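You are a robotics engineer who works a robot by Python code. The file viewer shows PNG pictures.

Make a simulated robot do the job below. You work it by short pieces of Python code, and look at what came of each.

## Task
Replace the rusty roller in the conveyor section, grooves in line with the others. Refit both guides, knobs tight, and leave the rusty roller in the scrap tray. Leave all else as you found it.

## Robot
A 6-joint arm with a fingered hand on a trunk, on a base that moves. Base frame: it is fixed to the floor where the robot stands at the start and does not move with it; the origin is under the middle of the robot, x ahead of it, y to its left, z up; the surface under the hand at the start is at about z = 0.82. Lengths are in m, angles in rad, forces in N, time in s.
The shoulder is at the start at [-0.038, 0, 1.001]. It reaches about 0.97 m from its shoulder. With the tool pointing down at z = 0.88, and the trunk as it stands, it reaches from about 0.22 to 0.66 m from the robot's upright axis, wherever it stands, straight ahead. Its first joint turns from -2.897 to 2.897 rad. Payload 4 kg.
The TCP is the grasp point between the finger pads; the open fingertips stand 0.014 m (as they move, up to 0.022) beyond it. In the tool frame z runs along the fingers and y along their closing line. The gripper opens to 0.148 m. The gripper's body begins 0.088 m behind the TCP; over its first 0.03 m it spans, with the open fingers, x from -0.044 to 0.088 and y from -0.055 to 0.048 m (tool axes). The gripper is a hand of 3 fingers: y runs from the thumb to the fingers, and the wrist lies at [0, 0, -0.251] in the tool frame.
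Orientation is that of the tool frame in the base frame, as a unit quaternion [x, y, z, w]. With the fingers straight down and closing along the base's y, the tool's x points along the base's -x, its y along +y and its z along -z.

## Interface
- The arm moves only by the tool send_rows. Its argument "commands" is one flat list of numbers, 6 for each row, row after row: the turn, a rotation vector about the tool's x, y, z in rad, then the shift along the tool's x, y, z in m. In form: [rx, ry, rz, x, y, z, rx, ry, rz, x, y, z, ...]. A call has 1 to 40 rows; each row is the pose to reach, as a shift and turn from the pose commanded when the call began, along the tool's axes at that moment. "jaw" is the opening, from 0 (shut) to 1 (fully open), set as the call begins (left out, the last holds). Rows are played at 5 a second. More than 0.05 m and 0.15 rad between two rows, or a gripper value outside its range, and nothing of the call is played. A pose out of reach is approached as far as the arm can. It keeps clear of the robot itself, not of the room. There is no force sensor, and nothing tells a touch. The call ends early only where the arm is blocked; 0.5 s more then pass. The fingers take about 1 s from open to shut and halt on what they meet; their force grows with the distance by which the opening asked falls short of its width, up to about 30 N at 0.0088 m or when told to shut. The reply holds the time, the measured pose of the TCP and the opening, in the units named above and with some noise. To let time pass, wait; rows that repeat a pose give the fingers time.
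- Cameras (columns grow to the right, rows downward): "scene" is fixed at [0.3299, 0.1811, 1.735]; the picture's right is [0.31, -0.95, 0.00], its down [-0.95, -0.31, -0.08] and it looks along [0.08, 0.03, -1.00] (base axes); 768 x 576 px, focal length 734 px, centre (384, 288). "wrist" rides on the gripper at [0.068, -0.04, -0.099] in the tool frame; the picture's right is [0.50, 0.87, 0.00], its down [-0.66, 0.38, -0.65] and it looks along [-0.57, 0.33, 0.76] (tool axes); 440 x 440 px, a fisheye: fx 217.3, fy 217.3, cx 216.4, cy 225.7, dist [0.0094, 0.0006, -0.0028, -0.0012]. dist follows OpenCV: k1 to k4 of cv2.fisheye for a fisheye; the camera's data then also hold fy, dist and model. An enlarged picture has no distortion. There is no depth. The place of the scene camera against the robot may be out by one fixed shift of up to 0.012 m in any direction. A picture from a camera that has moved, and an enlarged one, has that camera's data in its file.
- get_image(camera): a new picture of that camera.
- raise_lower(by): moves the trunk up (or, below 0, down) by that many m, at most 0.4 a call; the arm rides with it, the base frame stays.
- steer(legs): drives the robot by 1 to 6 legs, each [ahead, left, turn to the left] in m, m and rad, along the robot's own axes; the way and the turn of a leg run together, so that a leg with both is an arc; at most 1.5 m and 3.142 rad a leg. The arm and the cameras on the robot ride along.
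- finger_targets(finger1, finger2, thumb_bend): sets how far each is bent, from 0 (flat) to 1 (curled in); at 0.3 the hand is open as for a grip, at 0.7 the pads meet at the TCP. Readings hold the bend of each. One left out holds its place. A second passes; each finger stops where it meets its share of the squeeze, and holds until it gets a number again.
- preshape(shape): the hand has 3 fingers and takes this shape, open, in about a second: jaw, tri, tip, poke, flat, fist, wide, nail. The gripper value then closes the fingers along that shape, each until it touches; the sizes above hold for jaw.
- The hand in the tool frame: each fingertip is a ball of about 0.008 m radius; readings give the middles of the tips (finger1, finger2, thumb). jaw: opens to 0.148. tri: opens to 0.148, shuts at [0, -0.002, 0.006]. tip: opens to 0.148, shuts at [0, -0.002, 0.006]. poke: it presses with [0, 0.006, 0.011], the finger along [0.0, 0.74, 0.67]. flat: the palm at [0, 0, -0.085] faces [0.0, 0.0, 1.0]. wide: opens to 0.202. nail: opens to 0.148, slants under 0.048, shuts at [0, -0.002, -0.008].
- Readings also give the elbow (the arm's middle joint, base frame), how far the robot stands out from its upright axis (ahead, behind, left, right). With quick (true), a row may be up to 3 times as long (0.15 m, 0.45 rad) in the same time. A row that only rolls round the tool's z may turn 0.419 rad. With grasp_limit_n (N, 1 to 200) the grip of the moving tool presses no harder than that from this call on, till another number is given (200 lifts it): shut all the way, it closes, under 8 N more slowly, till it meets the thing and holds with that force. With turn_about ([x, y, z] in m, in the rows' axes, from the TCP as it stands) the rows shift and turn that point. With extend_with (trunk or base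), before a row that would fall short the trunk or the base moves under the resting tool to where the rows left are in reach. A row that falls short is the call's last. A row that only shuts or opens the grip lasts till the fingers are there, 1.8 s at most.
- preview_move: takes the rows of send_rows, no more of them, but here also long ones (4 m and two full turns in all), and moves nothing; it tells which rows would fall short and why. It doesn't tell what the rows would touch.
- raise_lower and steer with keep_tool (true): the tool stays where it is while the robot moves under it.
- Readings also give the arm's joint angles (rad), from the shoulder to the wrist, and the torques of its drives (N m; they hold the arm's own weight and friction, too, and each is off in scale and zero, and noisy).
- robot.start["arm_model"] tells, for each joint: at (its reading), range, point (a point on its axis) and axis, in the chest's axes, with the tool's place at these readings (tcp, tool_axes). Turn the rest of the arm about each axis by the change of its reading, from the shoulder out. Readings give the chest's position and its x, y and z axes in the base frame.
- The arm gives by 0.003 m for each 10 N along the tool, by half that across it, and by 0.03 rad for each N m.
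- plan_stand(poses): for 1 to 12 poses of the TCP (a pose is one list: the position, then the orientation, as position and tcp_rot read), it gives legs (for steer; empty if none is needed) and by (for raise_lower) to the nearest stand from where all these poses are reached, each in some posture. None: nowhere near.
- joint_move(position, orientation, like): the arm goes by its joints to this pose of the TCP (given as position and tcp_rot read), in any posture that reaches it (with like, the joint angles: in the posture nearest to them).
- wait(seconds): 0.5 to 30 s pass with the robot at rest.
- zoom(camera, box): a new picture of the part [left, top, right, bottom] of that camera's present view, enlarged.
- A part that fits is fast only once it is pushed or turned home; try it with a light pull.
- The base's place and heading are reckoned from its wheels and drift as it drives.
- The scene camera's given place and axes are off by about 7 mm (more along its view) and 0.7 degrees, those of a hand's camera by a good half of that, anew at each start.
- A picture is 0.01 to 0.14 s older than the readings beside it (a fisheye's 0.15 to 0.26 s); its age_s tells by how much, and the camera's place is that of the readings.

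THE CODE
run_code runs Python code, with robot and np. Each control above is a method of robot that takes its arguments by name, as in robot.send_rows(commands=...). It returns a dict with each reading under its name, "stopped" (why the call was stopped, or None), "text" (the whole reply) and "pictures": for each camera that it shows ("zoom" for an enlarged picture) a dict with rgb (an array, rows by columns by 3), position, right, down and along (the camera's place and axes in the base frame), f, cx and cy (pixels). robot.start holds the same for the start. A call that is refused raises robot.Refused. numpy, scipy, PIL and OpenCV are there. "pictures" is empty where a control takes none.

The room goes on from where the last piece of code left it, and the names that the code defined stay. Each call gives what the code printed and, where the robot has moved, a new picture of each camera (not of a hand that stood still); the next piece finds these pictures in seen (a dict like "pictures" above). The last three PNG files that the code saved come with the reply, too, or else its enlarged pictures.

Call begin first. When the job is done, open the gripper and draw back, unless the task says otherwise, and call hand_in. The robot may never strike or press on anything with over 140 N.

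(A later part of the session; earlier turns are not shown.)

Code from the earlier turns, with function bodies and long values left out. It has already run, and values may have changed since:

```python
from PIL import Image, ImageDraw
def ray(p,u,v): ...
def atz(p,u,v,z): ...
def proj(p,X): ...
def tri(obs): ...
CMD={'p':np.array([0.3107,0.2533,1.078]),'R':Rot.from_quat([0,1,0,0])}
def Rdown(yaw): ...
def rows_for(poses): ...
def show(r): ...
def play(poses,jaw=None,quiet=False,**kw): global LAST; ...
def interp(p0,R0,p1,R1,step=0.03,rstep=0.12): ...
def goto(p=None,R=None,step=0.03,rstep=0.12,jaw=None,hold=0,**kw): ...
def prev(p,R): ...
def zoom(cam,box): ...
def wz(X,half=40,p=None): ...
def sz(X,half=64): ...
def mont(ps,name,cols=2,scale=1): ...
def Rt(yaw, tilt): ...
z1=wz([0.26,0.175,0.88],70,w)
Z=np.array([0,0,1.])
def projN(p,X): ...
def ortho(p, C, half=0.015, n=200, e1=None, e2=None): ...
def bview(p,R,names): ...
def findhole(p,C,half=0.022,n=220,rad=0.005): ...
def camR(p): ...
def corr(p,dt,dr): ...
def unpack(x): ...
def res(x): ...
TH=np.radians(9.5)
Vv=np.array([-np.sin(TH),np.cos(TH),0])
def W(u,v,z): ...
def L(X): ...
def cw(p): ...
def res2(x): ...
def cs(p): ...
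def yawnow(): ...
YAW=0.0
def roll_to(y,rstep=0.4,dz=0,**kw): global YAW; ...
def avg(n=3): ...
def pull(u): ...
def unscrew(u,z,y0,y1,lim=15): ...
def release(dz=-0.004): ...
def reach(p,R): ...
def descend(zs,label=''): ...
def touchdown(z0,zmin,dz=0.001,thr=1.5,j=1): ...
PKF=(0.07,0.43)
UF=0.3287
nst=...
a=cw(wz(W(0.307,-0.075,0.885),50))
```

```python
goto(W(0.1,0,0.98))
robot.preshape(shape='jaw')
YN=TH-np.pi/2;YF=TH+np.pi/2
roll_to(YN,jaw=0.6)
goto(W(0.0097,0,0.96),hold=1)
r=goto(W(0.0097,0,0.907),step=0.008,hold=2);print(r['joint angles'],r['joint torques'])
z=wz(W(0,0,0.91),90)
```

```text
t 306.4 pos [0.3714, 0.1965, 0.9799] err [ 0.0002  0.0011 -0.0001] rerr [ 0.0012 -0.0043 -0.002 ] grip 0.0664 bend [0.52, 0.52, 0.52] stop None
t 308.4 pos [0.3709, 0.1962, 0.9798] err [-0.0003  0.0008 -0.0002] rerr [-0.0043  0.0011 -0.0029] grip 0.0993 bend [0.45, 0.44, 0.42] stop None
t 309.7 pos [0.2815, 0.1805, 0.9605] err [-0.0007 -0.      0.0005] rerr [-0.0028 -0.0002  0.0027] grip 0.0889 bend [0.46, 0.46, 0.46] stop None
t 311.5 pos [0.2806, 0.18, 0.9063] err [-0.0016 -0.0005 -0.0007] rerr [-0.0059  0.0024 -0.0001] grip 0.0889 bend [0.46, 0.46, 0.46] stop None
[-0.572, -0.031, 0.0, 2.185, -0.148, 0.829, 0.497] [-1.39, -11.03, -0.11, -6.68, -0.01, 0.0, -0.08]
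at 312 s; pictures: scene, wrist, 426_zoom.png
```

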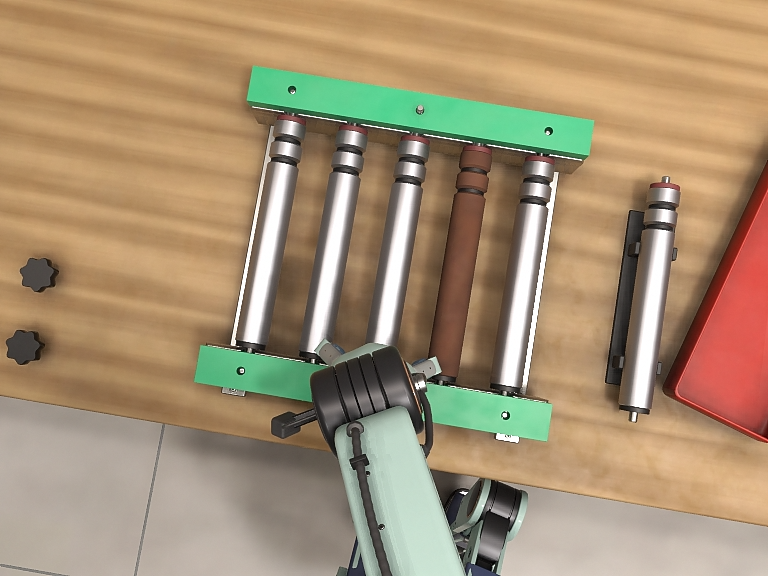

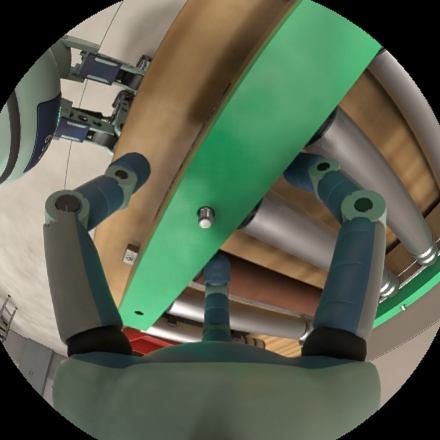

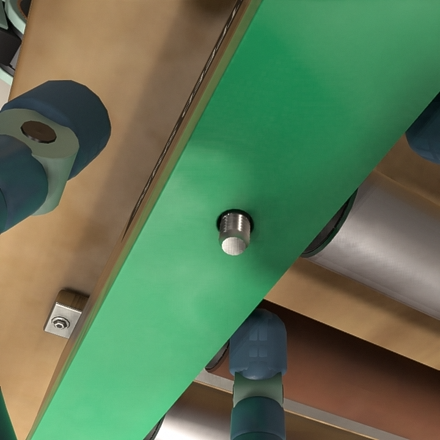

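```python
r=goto(jaw=0.0,hold=6,grasp_limit_n=200);print(r['fingertips'],r['joint torques'])
p,t,_=avg();print(L(p),t)
z=wz(W(0,0,0.91),90)
```

```text
t 314.4 pos [0.2817, 0.1814, 0.9071] err [-0.0005  0.0009  0.0001] rerr [-0.0059  0.0024  0.0027] grip 0.0449 bend [0.68, 0.67, 0.55] stop None
[[0.0084, 0.0178, -0.0004], [-0.0111, 0.0174, 0.0012], [0.0003, -0.0339, 0.0065]] [-1.09, -10.43, -0.47, -5.67, 0.26, 0.8, 0.0]
[0.0096 0.0011 0.9072] [ -1.3067 -10.7433  -0.2933  -5.15     0.31     0.97     0.05  ]
at 316 s; pictures: scene, wrist, 433_zoom.png
```

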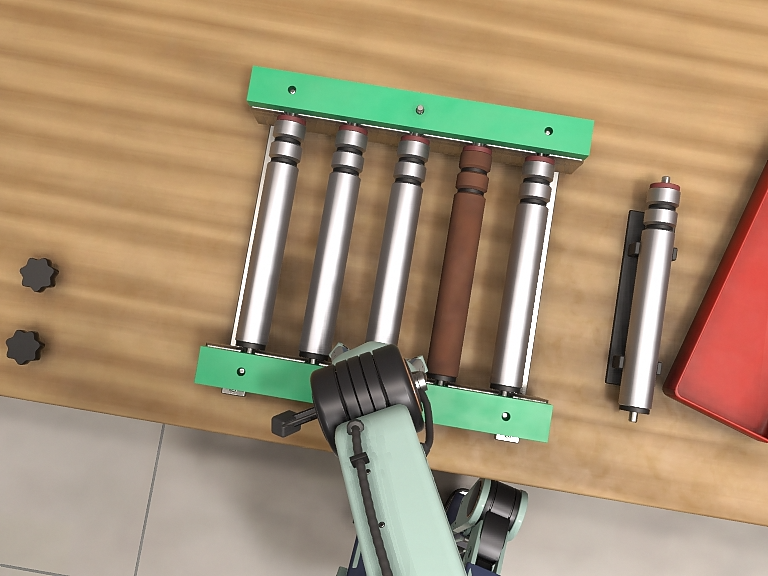

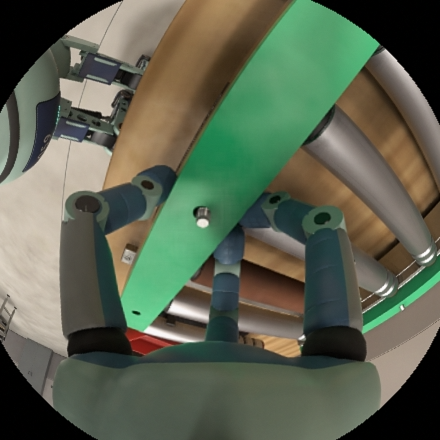

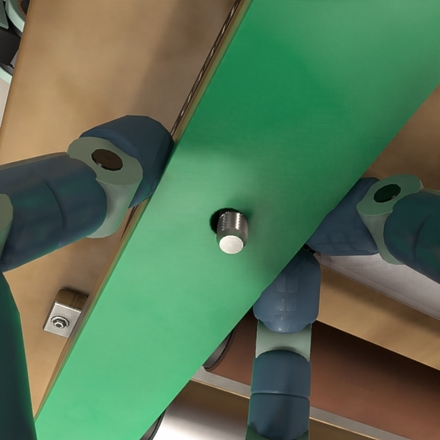

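```python
r=goto(jaw=0.6,hold=5);print(r['fingertips'])
r=robot.finger_targets(finger1=0.54,finger2=0.54,thumb_bend=0.5);print(r['text'])
r=robot.finger_targets(thumb_bend=0.58);print(r['bend'],r['fingertips'],r['joint torques'],L(r['position']))
z=wz(W(0,0,0.91),90)
```

```text
t 318.1 pos [0.2819, 0.1809, 0.9074] err [-0.0003  0.0004  0.0004] rerr [-0.0043  0.0011 -0.0001] grip 0.0887 bend [0.46, 0.46, 0.46] stop None
[[0.0451, 0.0261, 0.0062], [-0.0451, 0.0272, 0.0063], [0.0006, -0.0518, 0.0059]]
time: 319.4
position: [0.2836, 0.1812, 0.9088]
tcp_rot: [0.646, 0.763, -0.001, 0.001]
grip_width: 0.0558
shape: fingers
bend: [0.55, 0.55, 0.5]
fingertips: [[0.0319, 0.0177, 0.0062], [-0.0309, 0.0188, 0.0064], [-0.0004, -0.0451, 0.0062]]
joint angles: [-0.571, -0.03, 0.0, 2.183, -0.148, 0.827, 0.496]
joint torques: [-1.06, -9.74, -0.44, -5.44, 0.23, 0.69, -0.06]
elbow: [0.0582, 0.0132, 1.3636]
trunk travel left (down, up): [-0.15, 0.167]
robot x, y, heading: [-0.0043, -0.0004, 0.003]
stands out: [0.343, 0.315, 0.349, 0.26]
chest position: [-0.0662, 0.0007, 1.0078]
chest axes: [[0.9805, 0.0, -0.1963], [0.0, 1.0, -0.0001], [0.1963, 0.0001, 0.9805]]
[0.54, 0.54, 0.55] [[0.0327, 0.0188, 0.0049], [-0.0337, 0.0188, 0.005], [-0.0003, -0.0366, 0.0053]] [-1.0, -10.87, -0.31, -6.62, -0.1, 0.13, 0.01] [0.0102 0.0023 0.9058]
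at 321 s; pictures: scene, wrist, 439_zoom.png
```

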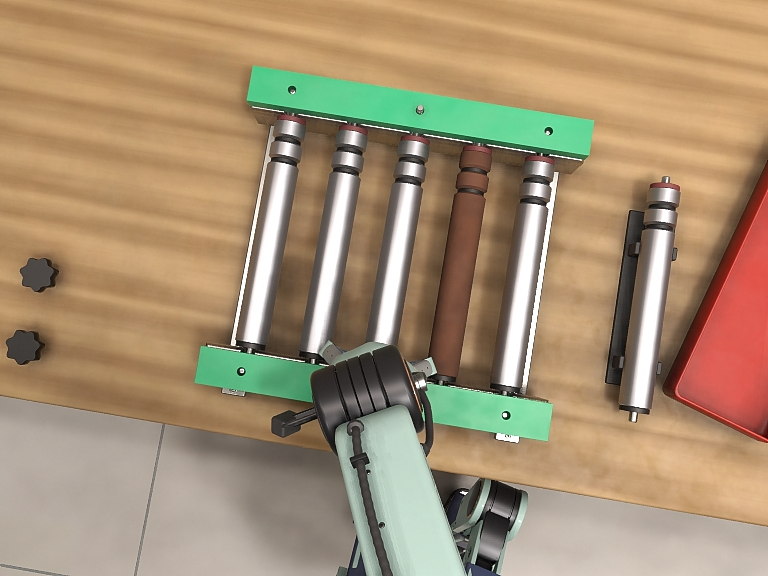

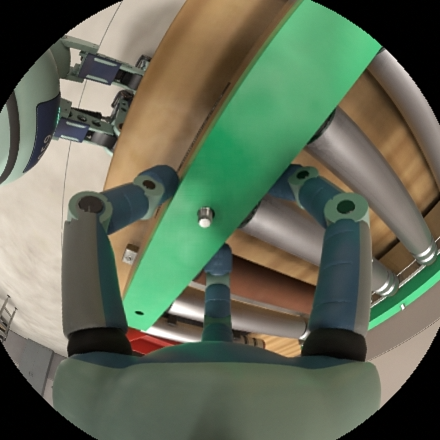

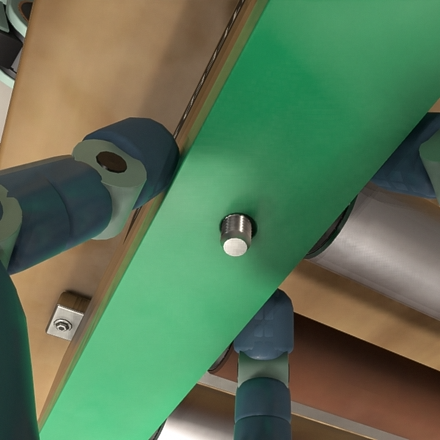

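```python
r=robot.finger_targets(thumb_bend=0.62);print(r['bend'],r['fingertips'],r['joint torques'],L(r['position']))
def guidepics():
    w=robot.get_image(camera='wrist')['pictures']['wrist']
    return dict(w=w,c=zoom('wrist',[165,175,245,255]),e=zoom('wrist',[100,270,180,350]),p=CMD['p'].copy(),R=CMD['R'])
GN0=guidepics()
p0,t0,_=avg()
goto(CMD['p']+Z*0.006,step=0.002,hold=2)
p,t,r=avg();print(p-p0,t-t0,r['fingertips'])
GN1=guidepics()
mont([GN0['c'],GN1['c'],GN0['e'],GN1['e']],'m1.png')
```

```text
[0.54, 0.54, 0.59] [[0.0339, 0.0205, 0.0073], [-0.0322, 0.0195, 0.0075], [0.0007, -0.0332, 0.0083]] [-0.55, -8.9, -0.53, -6.53, -0.17, -0.41, -0.03] [0.0094 0.0003 0.9095]
t 324.4 pos [0.2813, 0.1812, 0.9111] err [-0.0009  0.0007 -0.0019] rerr [-0.0028 -0.0002 -0.0001] grip 0.047 bend [0.54, 0.54, 0.59] stop None
[-0.0005  0.0004  0.0015] [-0.1133 -1.8633 -0.0533 -1.17    0.03    0.3967 -0.0167] [[0.0339, 0.0205, 0.0073], [-0.0322, 0.0195, 0.0075], [0.0007, -0.0332, 0.0083]]
at 326 s; pictures: scene, wrist, m1.png
```

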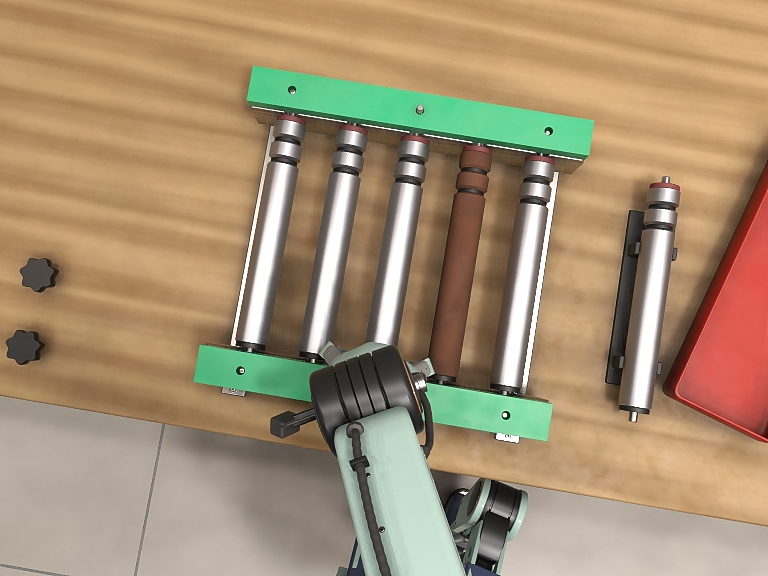

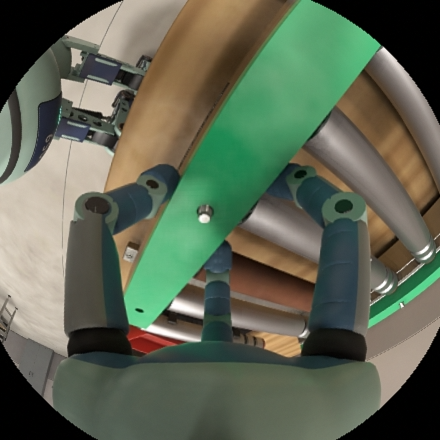

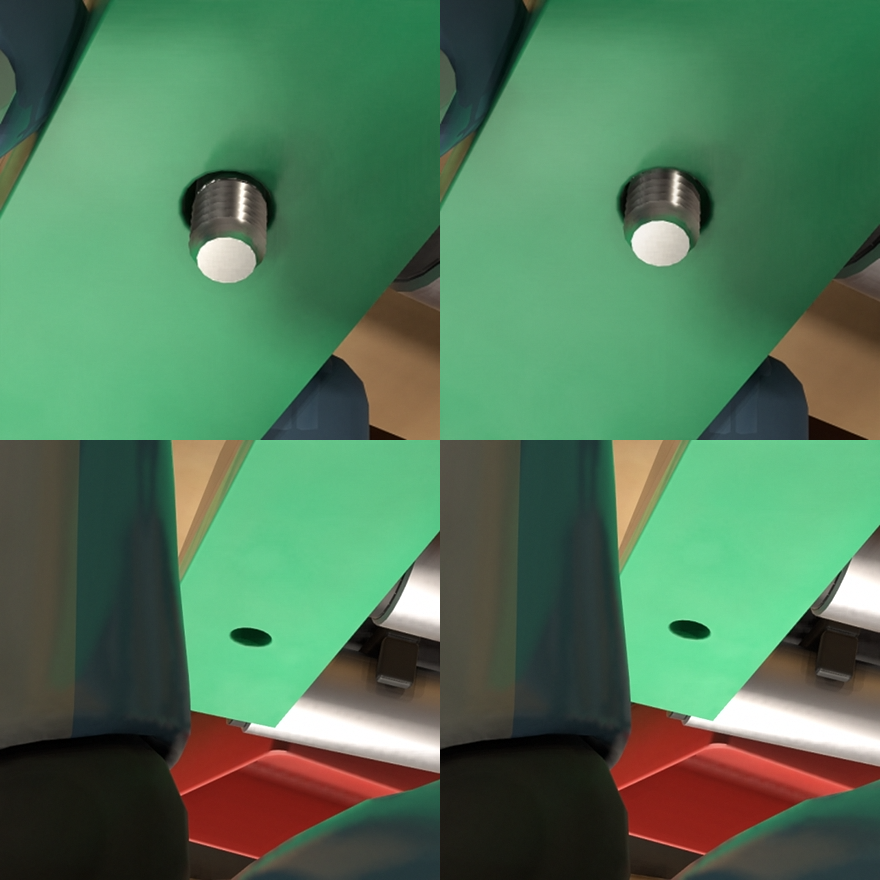

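```python
goto(W(0.0075,0,0.913),hold=1)
for zz in (0.919,0.928,0.94,0.955):
    r=goto(W(0.0075,0,zz),step=0.003,hold=1);print(r['joint torques'])
GN2=guidepics()
a=sz(W(0,0.15,0.91),64);b=sz(W(0,-0.15,0.91),64)
mont([GN2['c'],GN2['e']],'m1.png');mont([a,b],'m2.png')
```

```text
t 326.4 pos [0.28, 0.1806, 0.9117] err [ 0.      0.0005 -0.0013] rerr [-0.0028 -0.0002 -0.0001] grip 0.047 bend [0.54, 0.54, 0.59] stop None
t 327.6 pos [0.2816, 0.1806, 0.9187] err [ 0.0016  0.0005 -0.0003] rerr [-0.0028 -0.0002 -0.0001] grip 0.047 bend [0.54, 0.54, 0.59] stop None
[-1.1, -11.35, -0.42, -7.95, -0.06, 0.05, -0.01]
t 328.7 pos [0.2802, 0.1805, 0.9288] err [0.0002 0.0004 0.0008] rerr [-0.0028 -0.0002  0.0027] grip 0.047 bend [0.54, 0.54, 0.59] stop None
[-1.03, -10.88, -0.16, -7.87, 0.02, 0.1, 0.01]
t 329.9 pos [0.281, 0.1815, 0.94] err [0.001  0.0014 0.    ] rerr [-0.0028 -0.0002  0.0027] grip 0.047 bend [0.54, 0.54, 0.59] stop None
[-0.63, -10.41, -0.73, -7.98, -0.03, 0.01, 0.02]
t 331.5 pos [0.2796, 0.1812, 0.954] err [-0.0004  0.0011 -0.001 ] rerr [-0.0028 -0.0002 -0.0001] grip 0.047 bend [0.54, 0.54, 0.59] stop None
[-1.23, -10.57, -0.28, -8.49, 0.04, 0.11, -0.07]
at 331 s; pictures: scene, wrist, m1.png, m2.png
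```

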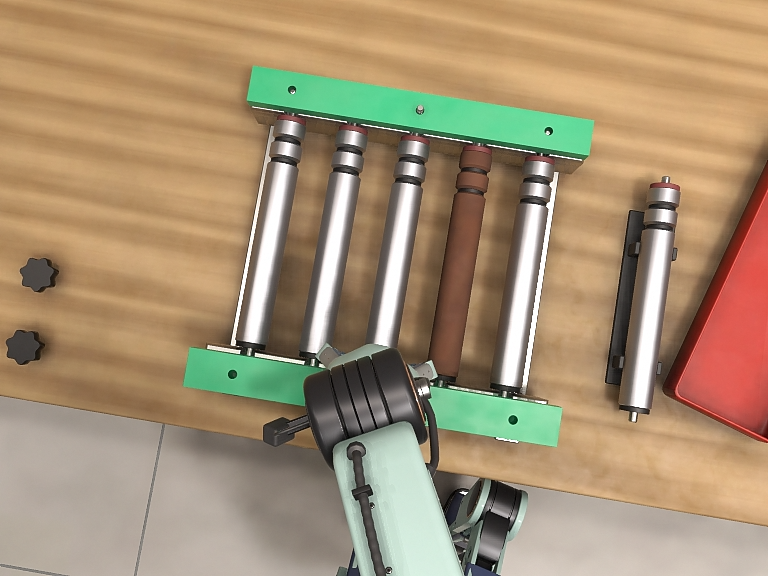

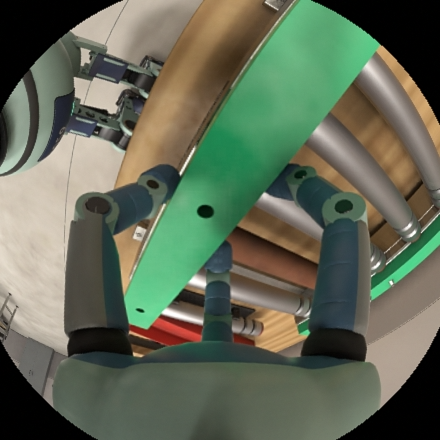

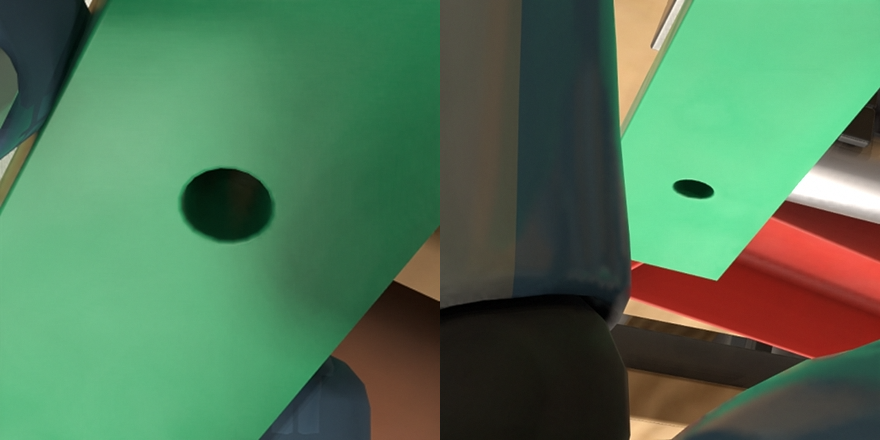

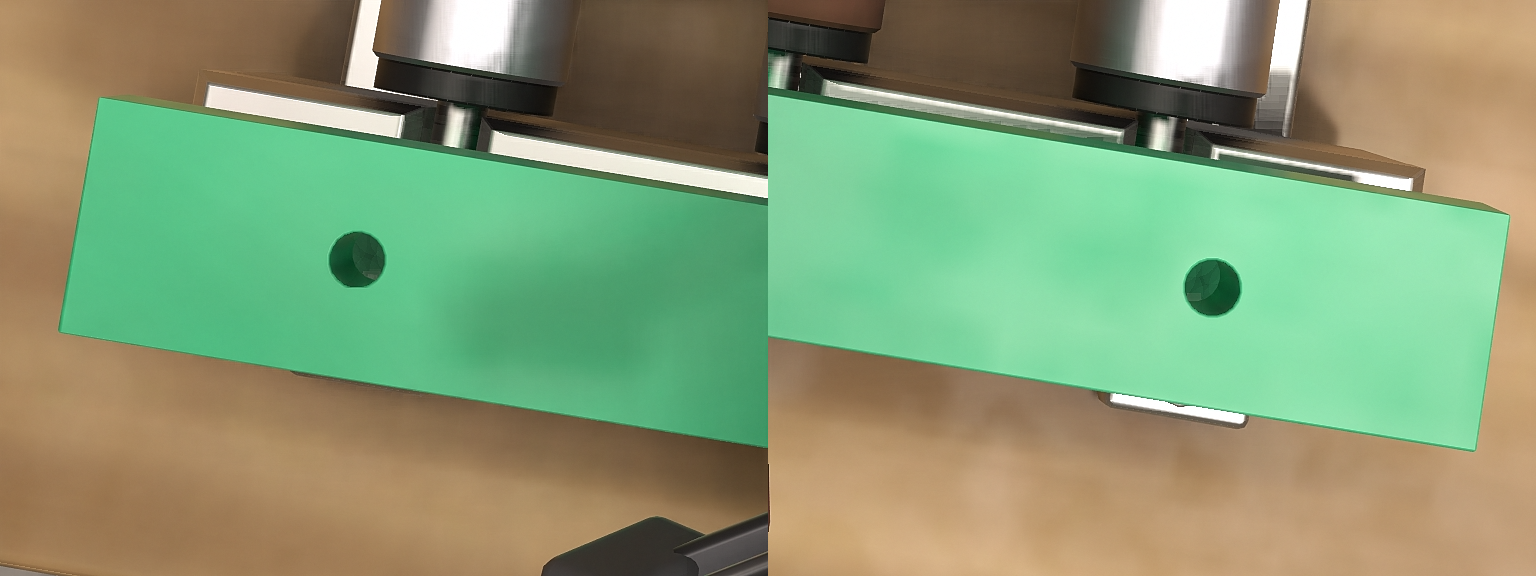

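```python
REFN=dict(a=a,b=b,p=CMD['p'].copy())
goto(W(0.0075,0,0.975),step=0.01)
goto(W(0.13,0.15,0.975),step=0.02)
roll_to(TH-np.pi,rstep=0.12)
r=goto(W(0.15,0.2425,0.975),step=0.02);print(r['joint angles'])
r=goto(W(0.15,0.2425,0.925),step=0.01,hold=1)
```

```text
t 332.4 pos [0.2807, 0.1804, 0.9748] err [ 0.0007  0.0003 -0.0002] rerr [-0.0028 -0.0002  0.0027] grip 0.047 bend [0.54, 0.54, 0.59] stop None
t 334.9 pos [0.376, 0.3483, 0.9752] err [-0.0001  0.      0.0002] rerr [-0.0043  0.0011  0.0027] grip 0.0469 bend [0.54, 0.54, 0.59] stop None
t 338.0 pos [0.3763, 0.348, 0.9751] err [ 0.0002 -0.0003  0.0001] rerr [ 0.0003 -0.004  -0.0057] grip 0.0469 bend [0.54, 0.54, 0.59] stop None
t 339.4 pos [0.3812, 0.443, 0.9746] err [ 0.0007  0.0002 -0.0004] rerr [-0.0017 -0.0042 -0.0017] grip 0.0468 bend [0.54, 0.54, 0.59] stop None
[-0.881, 0.548, 0.0, 1.124, -0.159, 1.346, 2.314]
t 340.7 pos [0.3819, 0.4439, 0.9248] err [ 0.0014  0.0011 -0.0002] rerr [ 0.0003 -0.004  -0.0017] grip 0.0468 bend [0.54, 0.54, 0.59] stop None
at 341 s; pictures: scene, wrist
```

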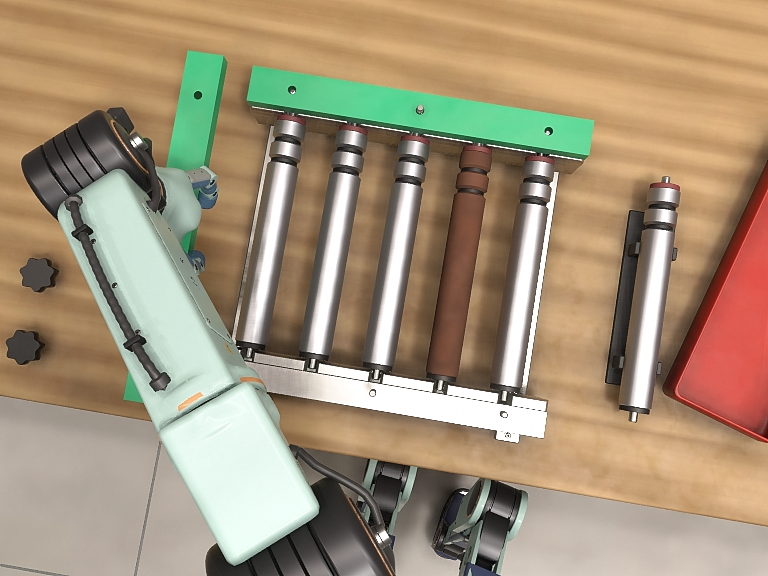

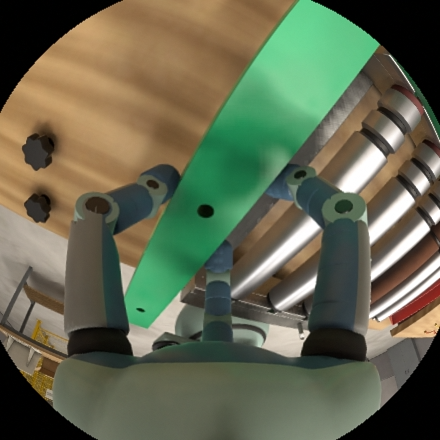

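```python
goto(W(0.15,0.2425,0.86),step=0.01,hold=1)
zc=touchdown(0.844,0.830)
GN3=guidepics()
mont([GN3['c'],GN3['e']],'m1.png')
```

```text
t 342.4 pos [0.3801, 0.4449, 0.8601] err [-0.0004  0.0021  0.0001] rerr [ 0.0003 -0.004  -0.0017] grip 0.0468 bend [0.54, 0.54, 0.59] stop None
z 0.8430 err [0.0009 0.0009 0.0004] tq [ -3.29 -23.78  -0.29  -8.61  -0.06  -0.12   0.04]
z 0.8420 err [ 0.0004 -0.001  -0.0002] tq [ -3.23 -23.91  -0.28  -8.36  -0.08  -0.05   0.01]
z 0.8410 err [ 0.0001  0.0005 -0.0003] tq [ -3.27 -23.96  -0.26  -8.28  -0.06  -0.08   0.  ]
z 0.8400 err [ 0.0008 -0.0006 -0.0005] tq [ -3.08 -23.7   -0.03  -8.57  -0.04  -0.04  -0.01]
z 0.8390 err [-0.      0.0009 -0.0009] tq [ -3.12 -23.7   -0.17  -8.54  -0.08  -0.08  -0.03]
z 0.8380 err [-0.0001  0.0008  0.0003] tq [ -2.97 -23.71  -0.39  -8.29  -0.12  -0.11   0.02]
z 0.8370 err [-0.0001  0.0008  0.001 ] tq [ -3.06 -22.85  -0.56  -7.71  -0.12  -0.19   0.  ]
z 0.8360 err [0.0003 0.0007 0.0011] tq [ -2.83 -21.5   -0.4   -7.12  -0.14  -0.14   0.  ]
contact at 0.836
at 352 s; pictures: scene, wrist, m1.png
```

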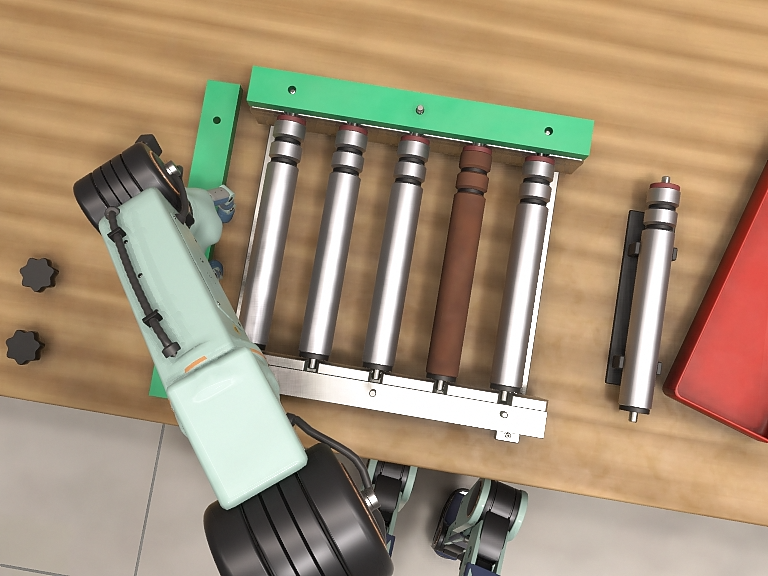

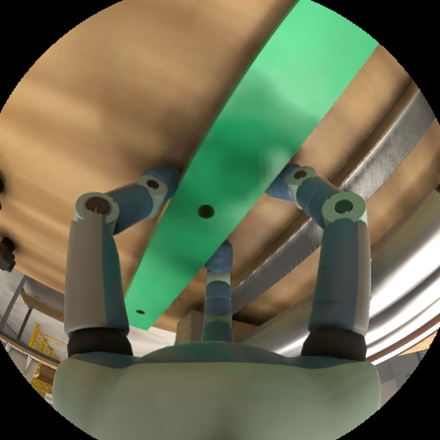

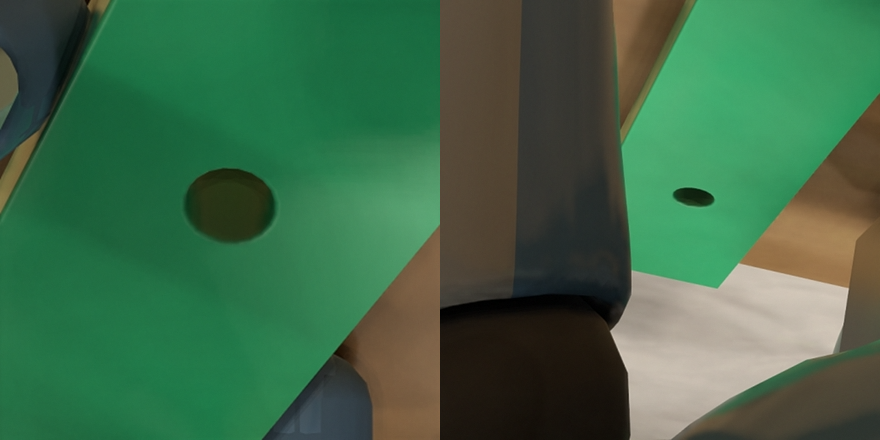

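```python
goto(CMD['p']+Z*0.0005,quiet=True)
PGN=dict(p=CMD['p'].copy(),yaw=YAW)
r=robot.finger_targets(thumb_bend=0.55);r=robot.finger_targets(finger1=0.48,finger2=0.48,thumb_bend=0.49);print(r['fingertips'])
GN4=guidepics()
goto(CMD['p']+Z*0.04,step=0.008)
goto(W(0.15,0.2,0.98),step=0.025)
roll_to(0.5)
r=goto(W(UF-0.0097,0,0.97),step=0.03)
robot.finger_targets(finger1=0.46,finger2=0.46,thumb_bend=0.46)
r=roll_to(YF,rstep=0.2);print(r['joint angles'])
r=goto(W(UF-0.0085,0,0.9075),step=0.008,hold=2);print(r['joint angles'],r['joint torques'])
GF_=guidepics()
mont([GN4['c'],GF_['c']],'m1.png')
```

```text
[[0.0421, 0.0235, 0.0069], [-0.0421, 0.0243, 0.0054], [0.0004, -0.0476, 0.006]]
t 356.0 pos [0.3806, 0.442, 0.8778] err [ 0.0001 -0.0008  0.0013] rerr [ 0.0002 -0.002  -0.0017] grip 0.0679 bend [0.48, 0.48, 0.49] stop None
t 357.5 pos [0.3868, 0.4, 0.98] err [-0.0007 -0.0009  0.    ] rerr [ 0.0002 -0.002  -0.0017] grip 0.0679 bend [0.48, 0.48, 0.49] stop None
t 360.2 pos [0.3873, 0.4002, 0.9803] err [-0.0002 -0.0007  0.0003] rerr [0.0039 0.001  0.0035] grip 0.0679 bend [0.48, 0.48, 0.49] stop None
t 362.4 pos [0.586, 0.2303, 0.9698] err [-0.0012 -0.0013 -0.0002] rerr [ 0.0058  0.0015 -0.0008] grip 0.0679 bend [0.48, 0.48, 0.49] stop None
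t 365.1 pos [0.5869, 0.2311, 0.971] err [-0.0003 -0.0005  0.001 ] rerr [-0.0018  0.0041 -0.0016] grip 0.0757 bend [0.46, 0.46, 0.46] stop None
[-0.384, 0.733, 0.0, 0.696, -0.072, 1.532, -2.925]
t 367.1 pos [0.5879, 0.2308, 0.9077] err [-0.0005 -0.0009  0.0002] rerr [ 0.0026  0.0031 -0.0058] grip 0.0757 bend [0.46, 0.46, 0.46] stop None
[-0.377, 0.744, 0.0, 0.855, -0.072, 1.363, -2.916] [-1.72, -24.51, -0.4, -7.69, -0.12, -0.14, 0.05]
at 367 s; pictures: scene, wrist, m1.png
```

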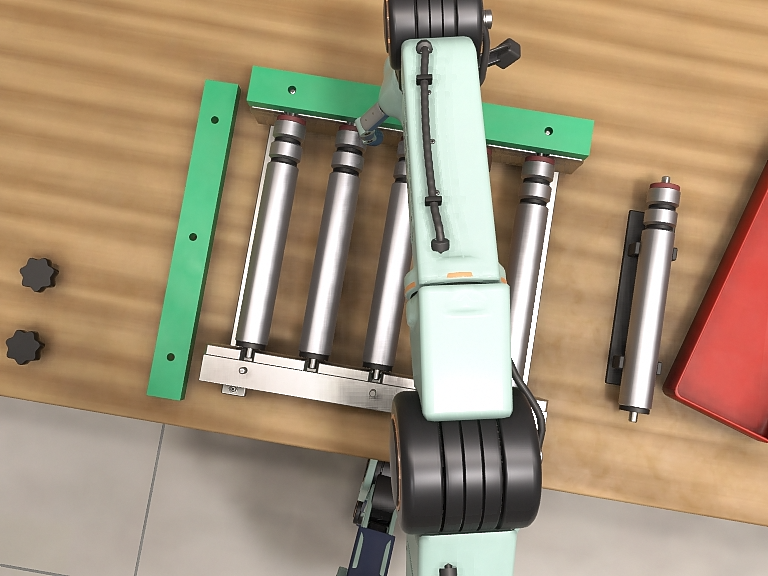

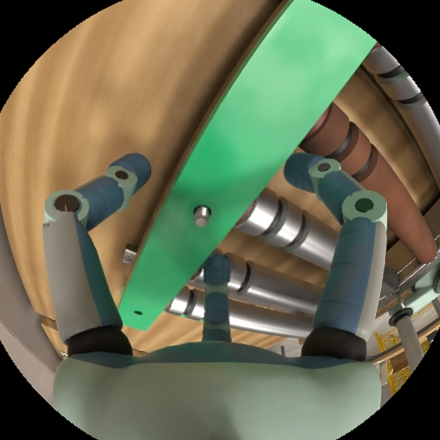

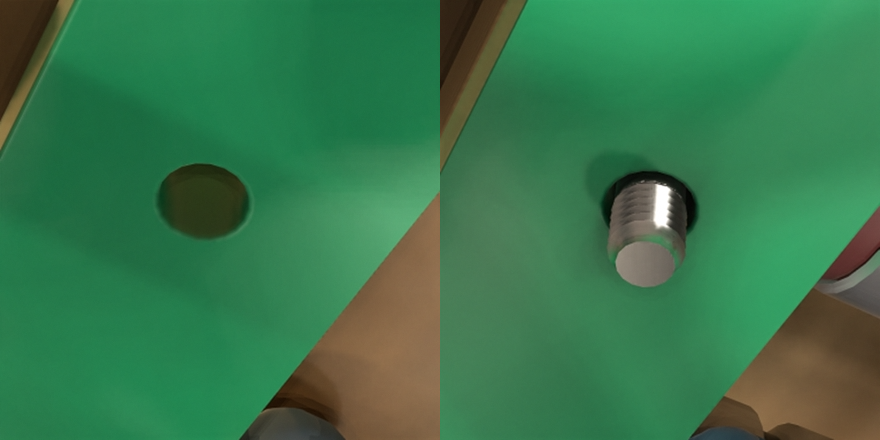

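```python
goto(W(UF-0.0075,0,0.9075),hold=1)
r=robot.finger_targets(finger1=0.53,finger2=0.53,thumb_bend=0.53);print(r['bend'],r['fingertips'],r['joint torques'],L(r['position']))
r=robot.finger_targets(finger1=0.54,finger2=0.54,thumb_bend=0.58);print(r['bend'],r['fingertips'],r['joint torques'],L(r['position']))
r=robot.finger_targets(thumb_bend=0.62);print(r['bend'],r['fingertips'],r['joint torques'],L(r['position']))
GF0=guidepics()
for zz in (0.913,0.919,0.928,0.94,0.955):
    r=goto(W(UF-0.0075,0,zz),step=0.003,hold=1);print(r['joint torques'])
    if r['position'][2]<zz-0.004: print('held back');break
GF2=guidepics()
a=sz(W(UF,0.15,0.95),64);b=sz(W(UF,-0.15,0.95),64)
REFF=dict(a=a,b=b,p=CMD['p'].copy())
mont([GF0['c'],GF2['c'],GF2['e']],'m1.png',3);mont([a,b],'m2.png')
```

```text
t 367.6 pos [0.5885, 0.2309, 0.9078] err [-0.0009 -0.001   0.0003] rerr [ 0.0026  0.0031 -0.0058] grip 0.0757 bend [0.46, 0.46, 0.46] stop None
[0.53, 0.53, 0.53] [[0.035, 0.0202, 0.0056], [-0.0345, 0.0199, 0.0065], [-0.0006, -0.0386, 0.0056]] [-1.58, -24.36, -0.06, -8.09, -0.17, -0.07, -0.03] [ 0.3202 -0.0009  0.9081]
[0.54, 0.54, 0.57] [[0.0327, 0.0203, 0.0061], [-0.0337, 0.0209, 0.0055], [-0.0005, -0.0336, 0.0058]] [-1.38, -23.69, -0.27, -7.38, 0.14, 0.85, -0.07] [ 0.3223 -0.0003  0.9082]
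[0.53, 0.53, 0.6] [[0.0327, 0.0203, 0.0061], [-0.0337, 0.0209, 0.0055], [-0.0009, -0.0323, 0.0082]] [-2.0, -22.54, 0.03, -5.46, 0.15, 0.94, 0.01] [ 0.3226 -0.0001  0.9106]
t 371.3 pos [0.5904, 0.2311, 0.9112] err [ 0.001  -0.0008 -0.0018] rerr [ 0.0013  0.0015 -0.0045] grip 0.0474 bend [0.54, 0.53, 0.6] stop None
[-1.37, -26.18, -0.15, -8.66, 0.07, 0.76, -0.04]
t 372.4 pos [0.5911, 0.2309, 0.9181] err [ 0.0017 -0.001  -0.0009] rerr [ 0.0011  0.0043 -0.0045] grip 0.0474 bend [0.54, 0.54, 0.6] stop None
[-2.0, -27.2, -0.46, -9.35, 0.04, 0.83, 0.02]
t 373.5 pos [0.5896, 0.2305, 0.9263] err [ 0.0002 -0.0014 -0.0017] rerr [ 0.0011  0.0043 -0.0045] grip 0.047 bend [0.54, 0.54, 0.6] stop None
[-2.01, -26.74, -0.54, -8.91, 0.05, 0.72, 0.04]
t 374.6 pos [0.5906, 0.2312, 0.9381] err [ 0.0012 -0.0007 -0.0019] rerr [-0.0002  0.0028 -0.0045] grip 0.047 bend [0.54, 0.54, 0.6] stop None
[-2.75, -26.36, -0.29, -8.87, 0.12, 0.8, -0.03]
t 376.1 pos [0.5907, 0.2323, 0.9544] err [ 0.0013  0.0004 -0.0006] rerr [ 0.0011  0.0043 -0.0045] grip 0.047 bend [0.54, 0.54, 0.6] stop None
[-1.68, -25.82, -0.3, -9.23, -0.09, 0.01, -0.03]
at 376 s; pictures: scene, wrist, m1.png, m2.png
```

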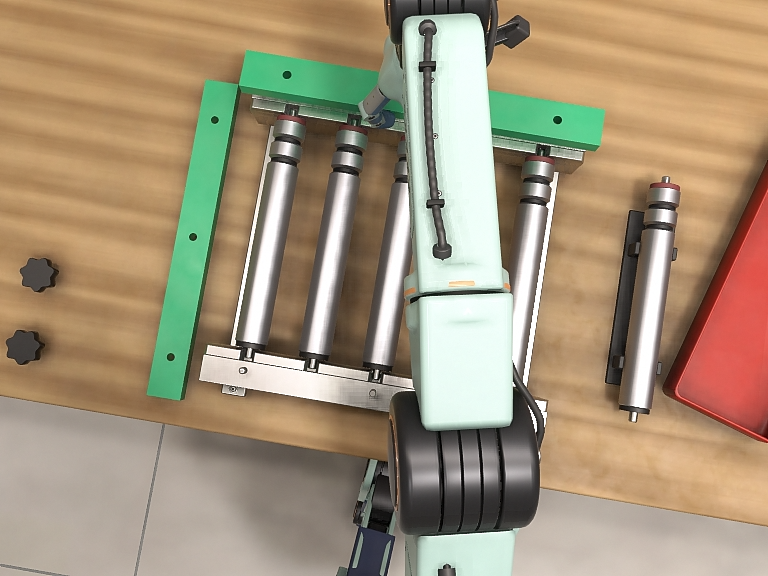

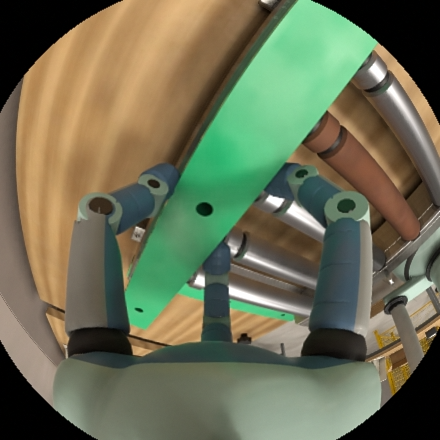

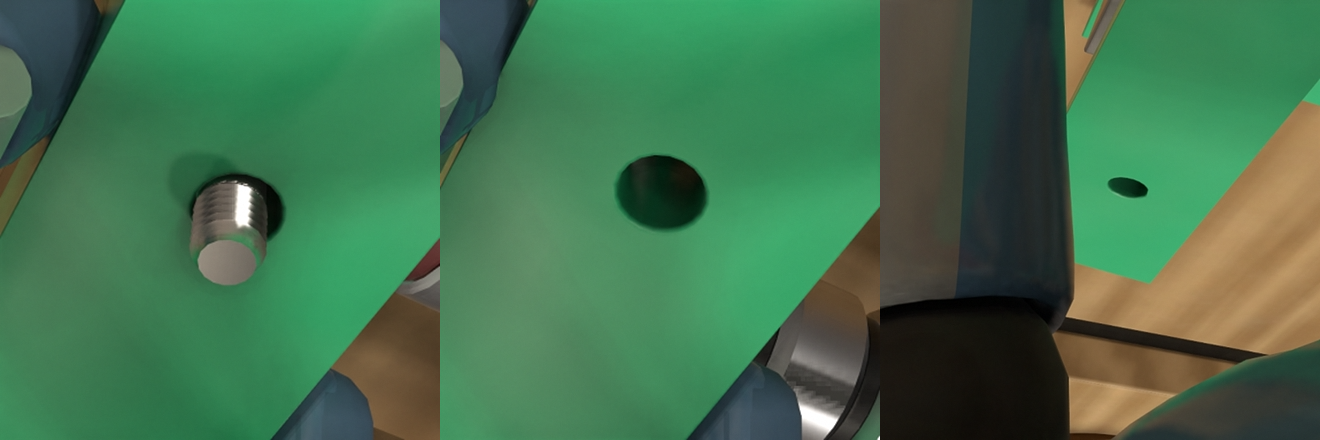

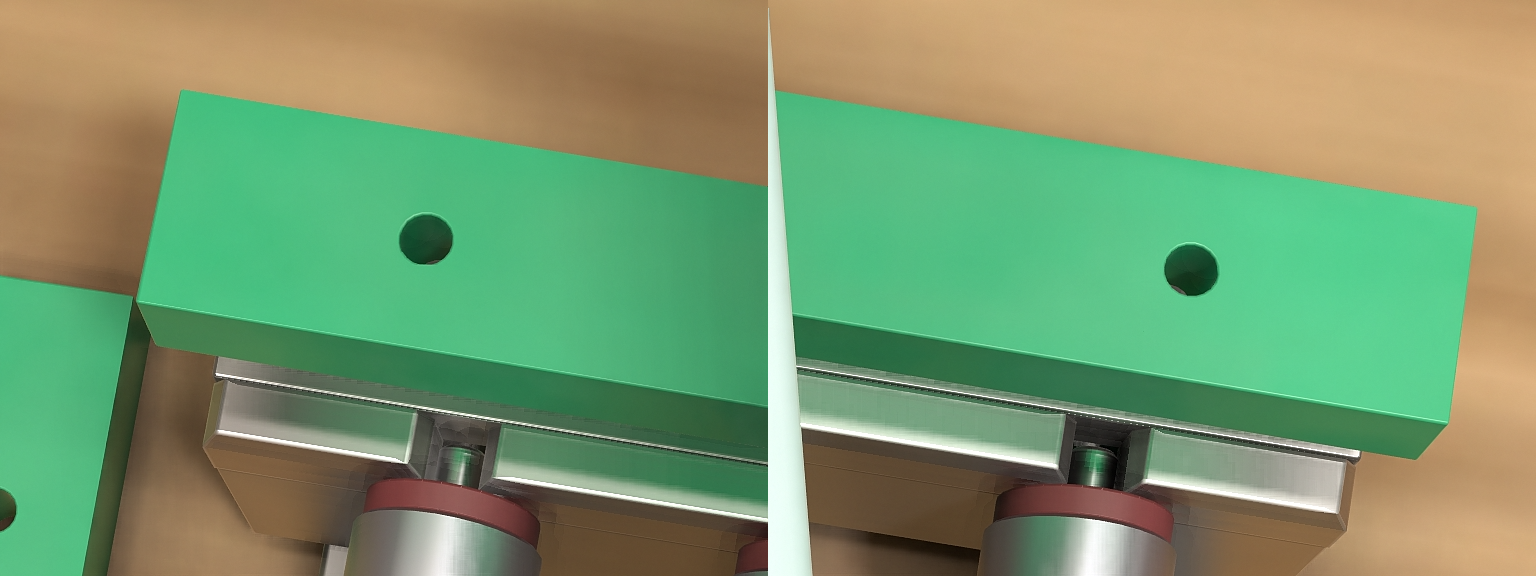

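```python
goto(W(UF-0.0075,0,0.975),step=0.01)
goto(W(0.17,0.17,0.975),step=0.02)
roll_to(TH,rstep=0.12)
r=goto(W(0.15,0.30,0.965),step=0.02)
r=goto(W(0.15,0.35,0.91),step=0.015)
r=goto(W(0.15,0.35,0.86),step=0.01,hold=1)
zc=touchdown(0.843,0.830)
GF3=guidepics()
mont([GF3['c'],GF3['e']],'m1.png')
```

```text
t 377.0 pos [0.5892, 0.2323, 0.9741] err [-0.0002  0.0004 -0.0009] rerr [-0.0005  0.0056 -0.0045] grip 0.047 bend [0.54, 0.54, 0.6] stop None
t 379.8 pos [0.4114, 0.376, 0.9751] err [-0.0008  0.0014  0.0001] rerr [-0.0002  0.0028 -0.0045] grip 0.047 bend [0.54, 0.54, 0.6] stop None
t 383.0 pos [0.413, 0.3747, 0.9755] err [0.0008 0.0001 0.0005] rerr [ 0.0002 -0.002  -0.0077] grip 0.0467 bend [0.55, 0.54, 0.61] stop None
t 384.8 pos [0.372, 0.5005, 0.9645] err [ 0.001   0.001  -0.0005] rerr [ 0.0002 -0.002  -0.0017] grip 0.0467 bend [0.55, 0.54, 0.61] stop None
t 386.3 pos [0.3638, 0.5484, 0.9093] err [ 0.001  -0.0005 -0.0007] rerr [ 0.0002 -0.002  -0.0017] grip 0.0467 bend [0.55, 0.54, 0.61] stop None
t 387.9 pos [0.3649, 0.5487, 0.8596] err [ 0.0021 -0.0002 -0.0004] rerr [ 0.0002 -0.002  -0.0017] grip 0.0467 bend [0.55, 0.54, 0.61] stop None
z 0.8420 err [0.0009 0.0016 0.0011] tq [ -3.94 -25.4   -0.56  -8.29  -0.2    0.1   -0.01]
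z 0.8410 err [0.0009 0.0016 0.002 ] tq [ -3.84 -24.76  -0.38  -8.14  -0.16   0.11  -0.01]
z 0.8400 err [-0.0001 -0.0004  0.001 ] tq [ -4.16 -23.1   -0.32  -7.11   0.05   0.32   0.02]
contact at 0.84
at 392 s; pictures: scene, wrist, m1.png
```

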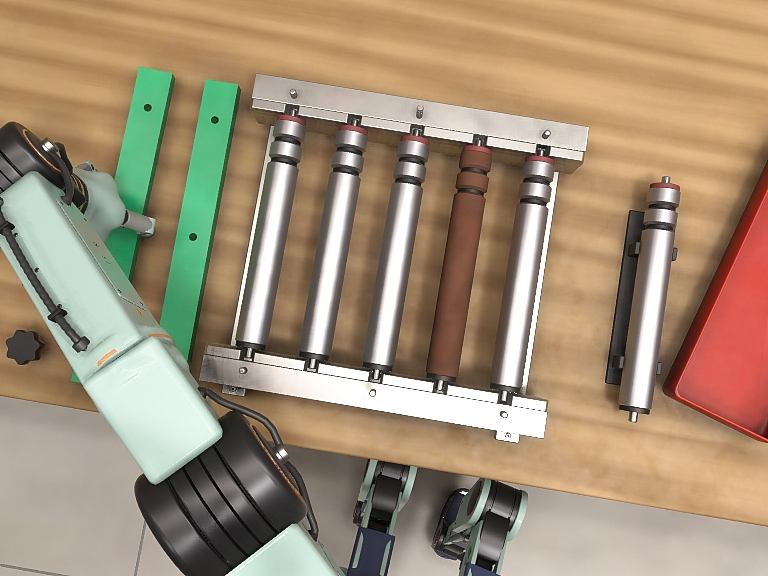

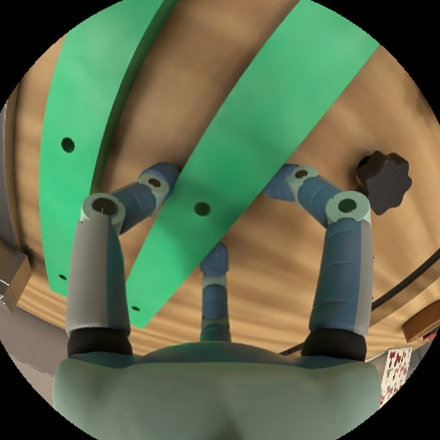

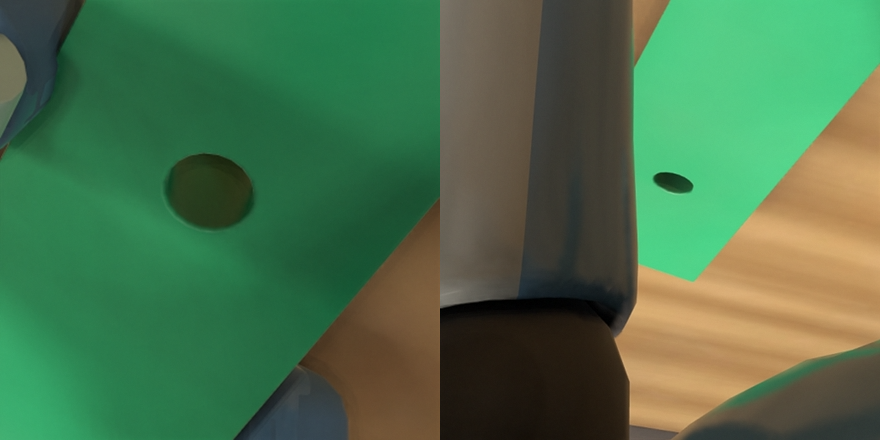

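```python
PGF=dict(p=CMD['p'].copy(),yaw=YAW)
r=robot.finger_targets(finger1=0.52,finger2=0.52,thumb_bend=0.55);r=robot.finger_targets(finger1=0.48,finger2=0.48,thumb_bend=0.49);print(r['fingertips'])
GF4=guidepics()
goto(CMD['p']+Z*0.05,step=0.008)
goto(W(0.05,0.30,0.98),step=0.025,hold=1)
SZ={}
SZ['fslot']=sz(W(0.31,-0.075,0.89),64);SZ['nslot']=sz(W(0.02,-0.075,0.89),64)
SZ['spf']=sz(W(0.29,-0.31,0.86),64);SZ['spn']=sz(W(0.03,-0.31,0.86),64)
mont([SZ['fslot'],SZ['spf'],SZ['nslot'],SZ['spn']],'m1.png')
```

```text
[[0.0413, 0.0249, 0.0057], [-0.0425, 0.0253, 0.0056], [-0.0004, -0.0468, 0.0061]]
t 396.3 pos [0.3634, 0.5497, 0.8901] err [0.0006 0.0008 0.0001] rerr [ 0.0023 -0.0038 -0.0017] grip 0.0678 bend [0.48, 0.48, 0.49] stop None
t 398.0 pos [0.2718, 0.4835, 0.9795] err [-0.0006  0.0005 -0.0005] rerr [ 0.0023 -0.0038 -0.0017] grip 0.0678 bend [0.48, 0.48, 0.49] stop None
at 398 s; pictures: scene, wrist, m1.png
```

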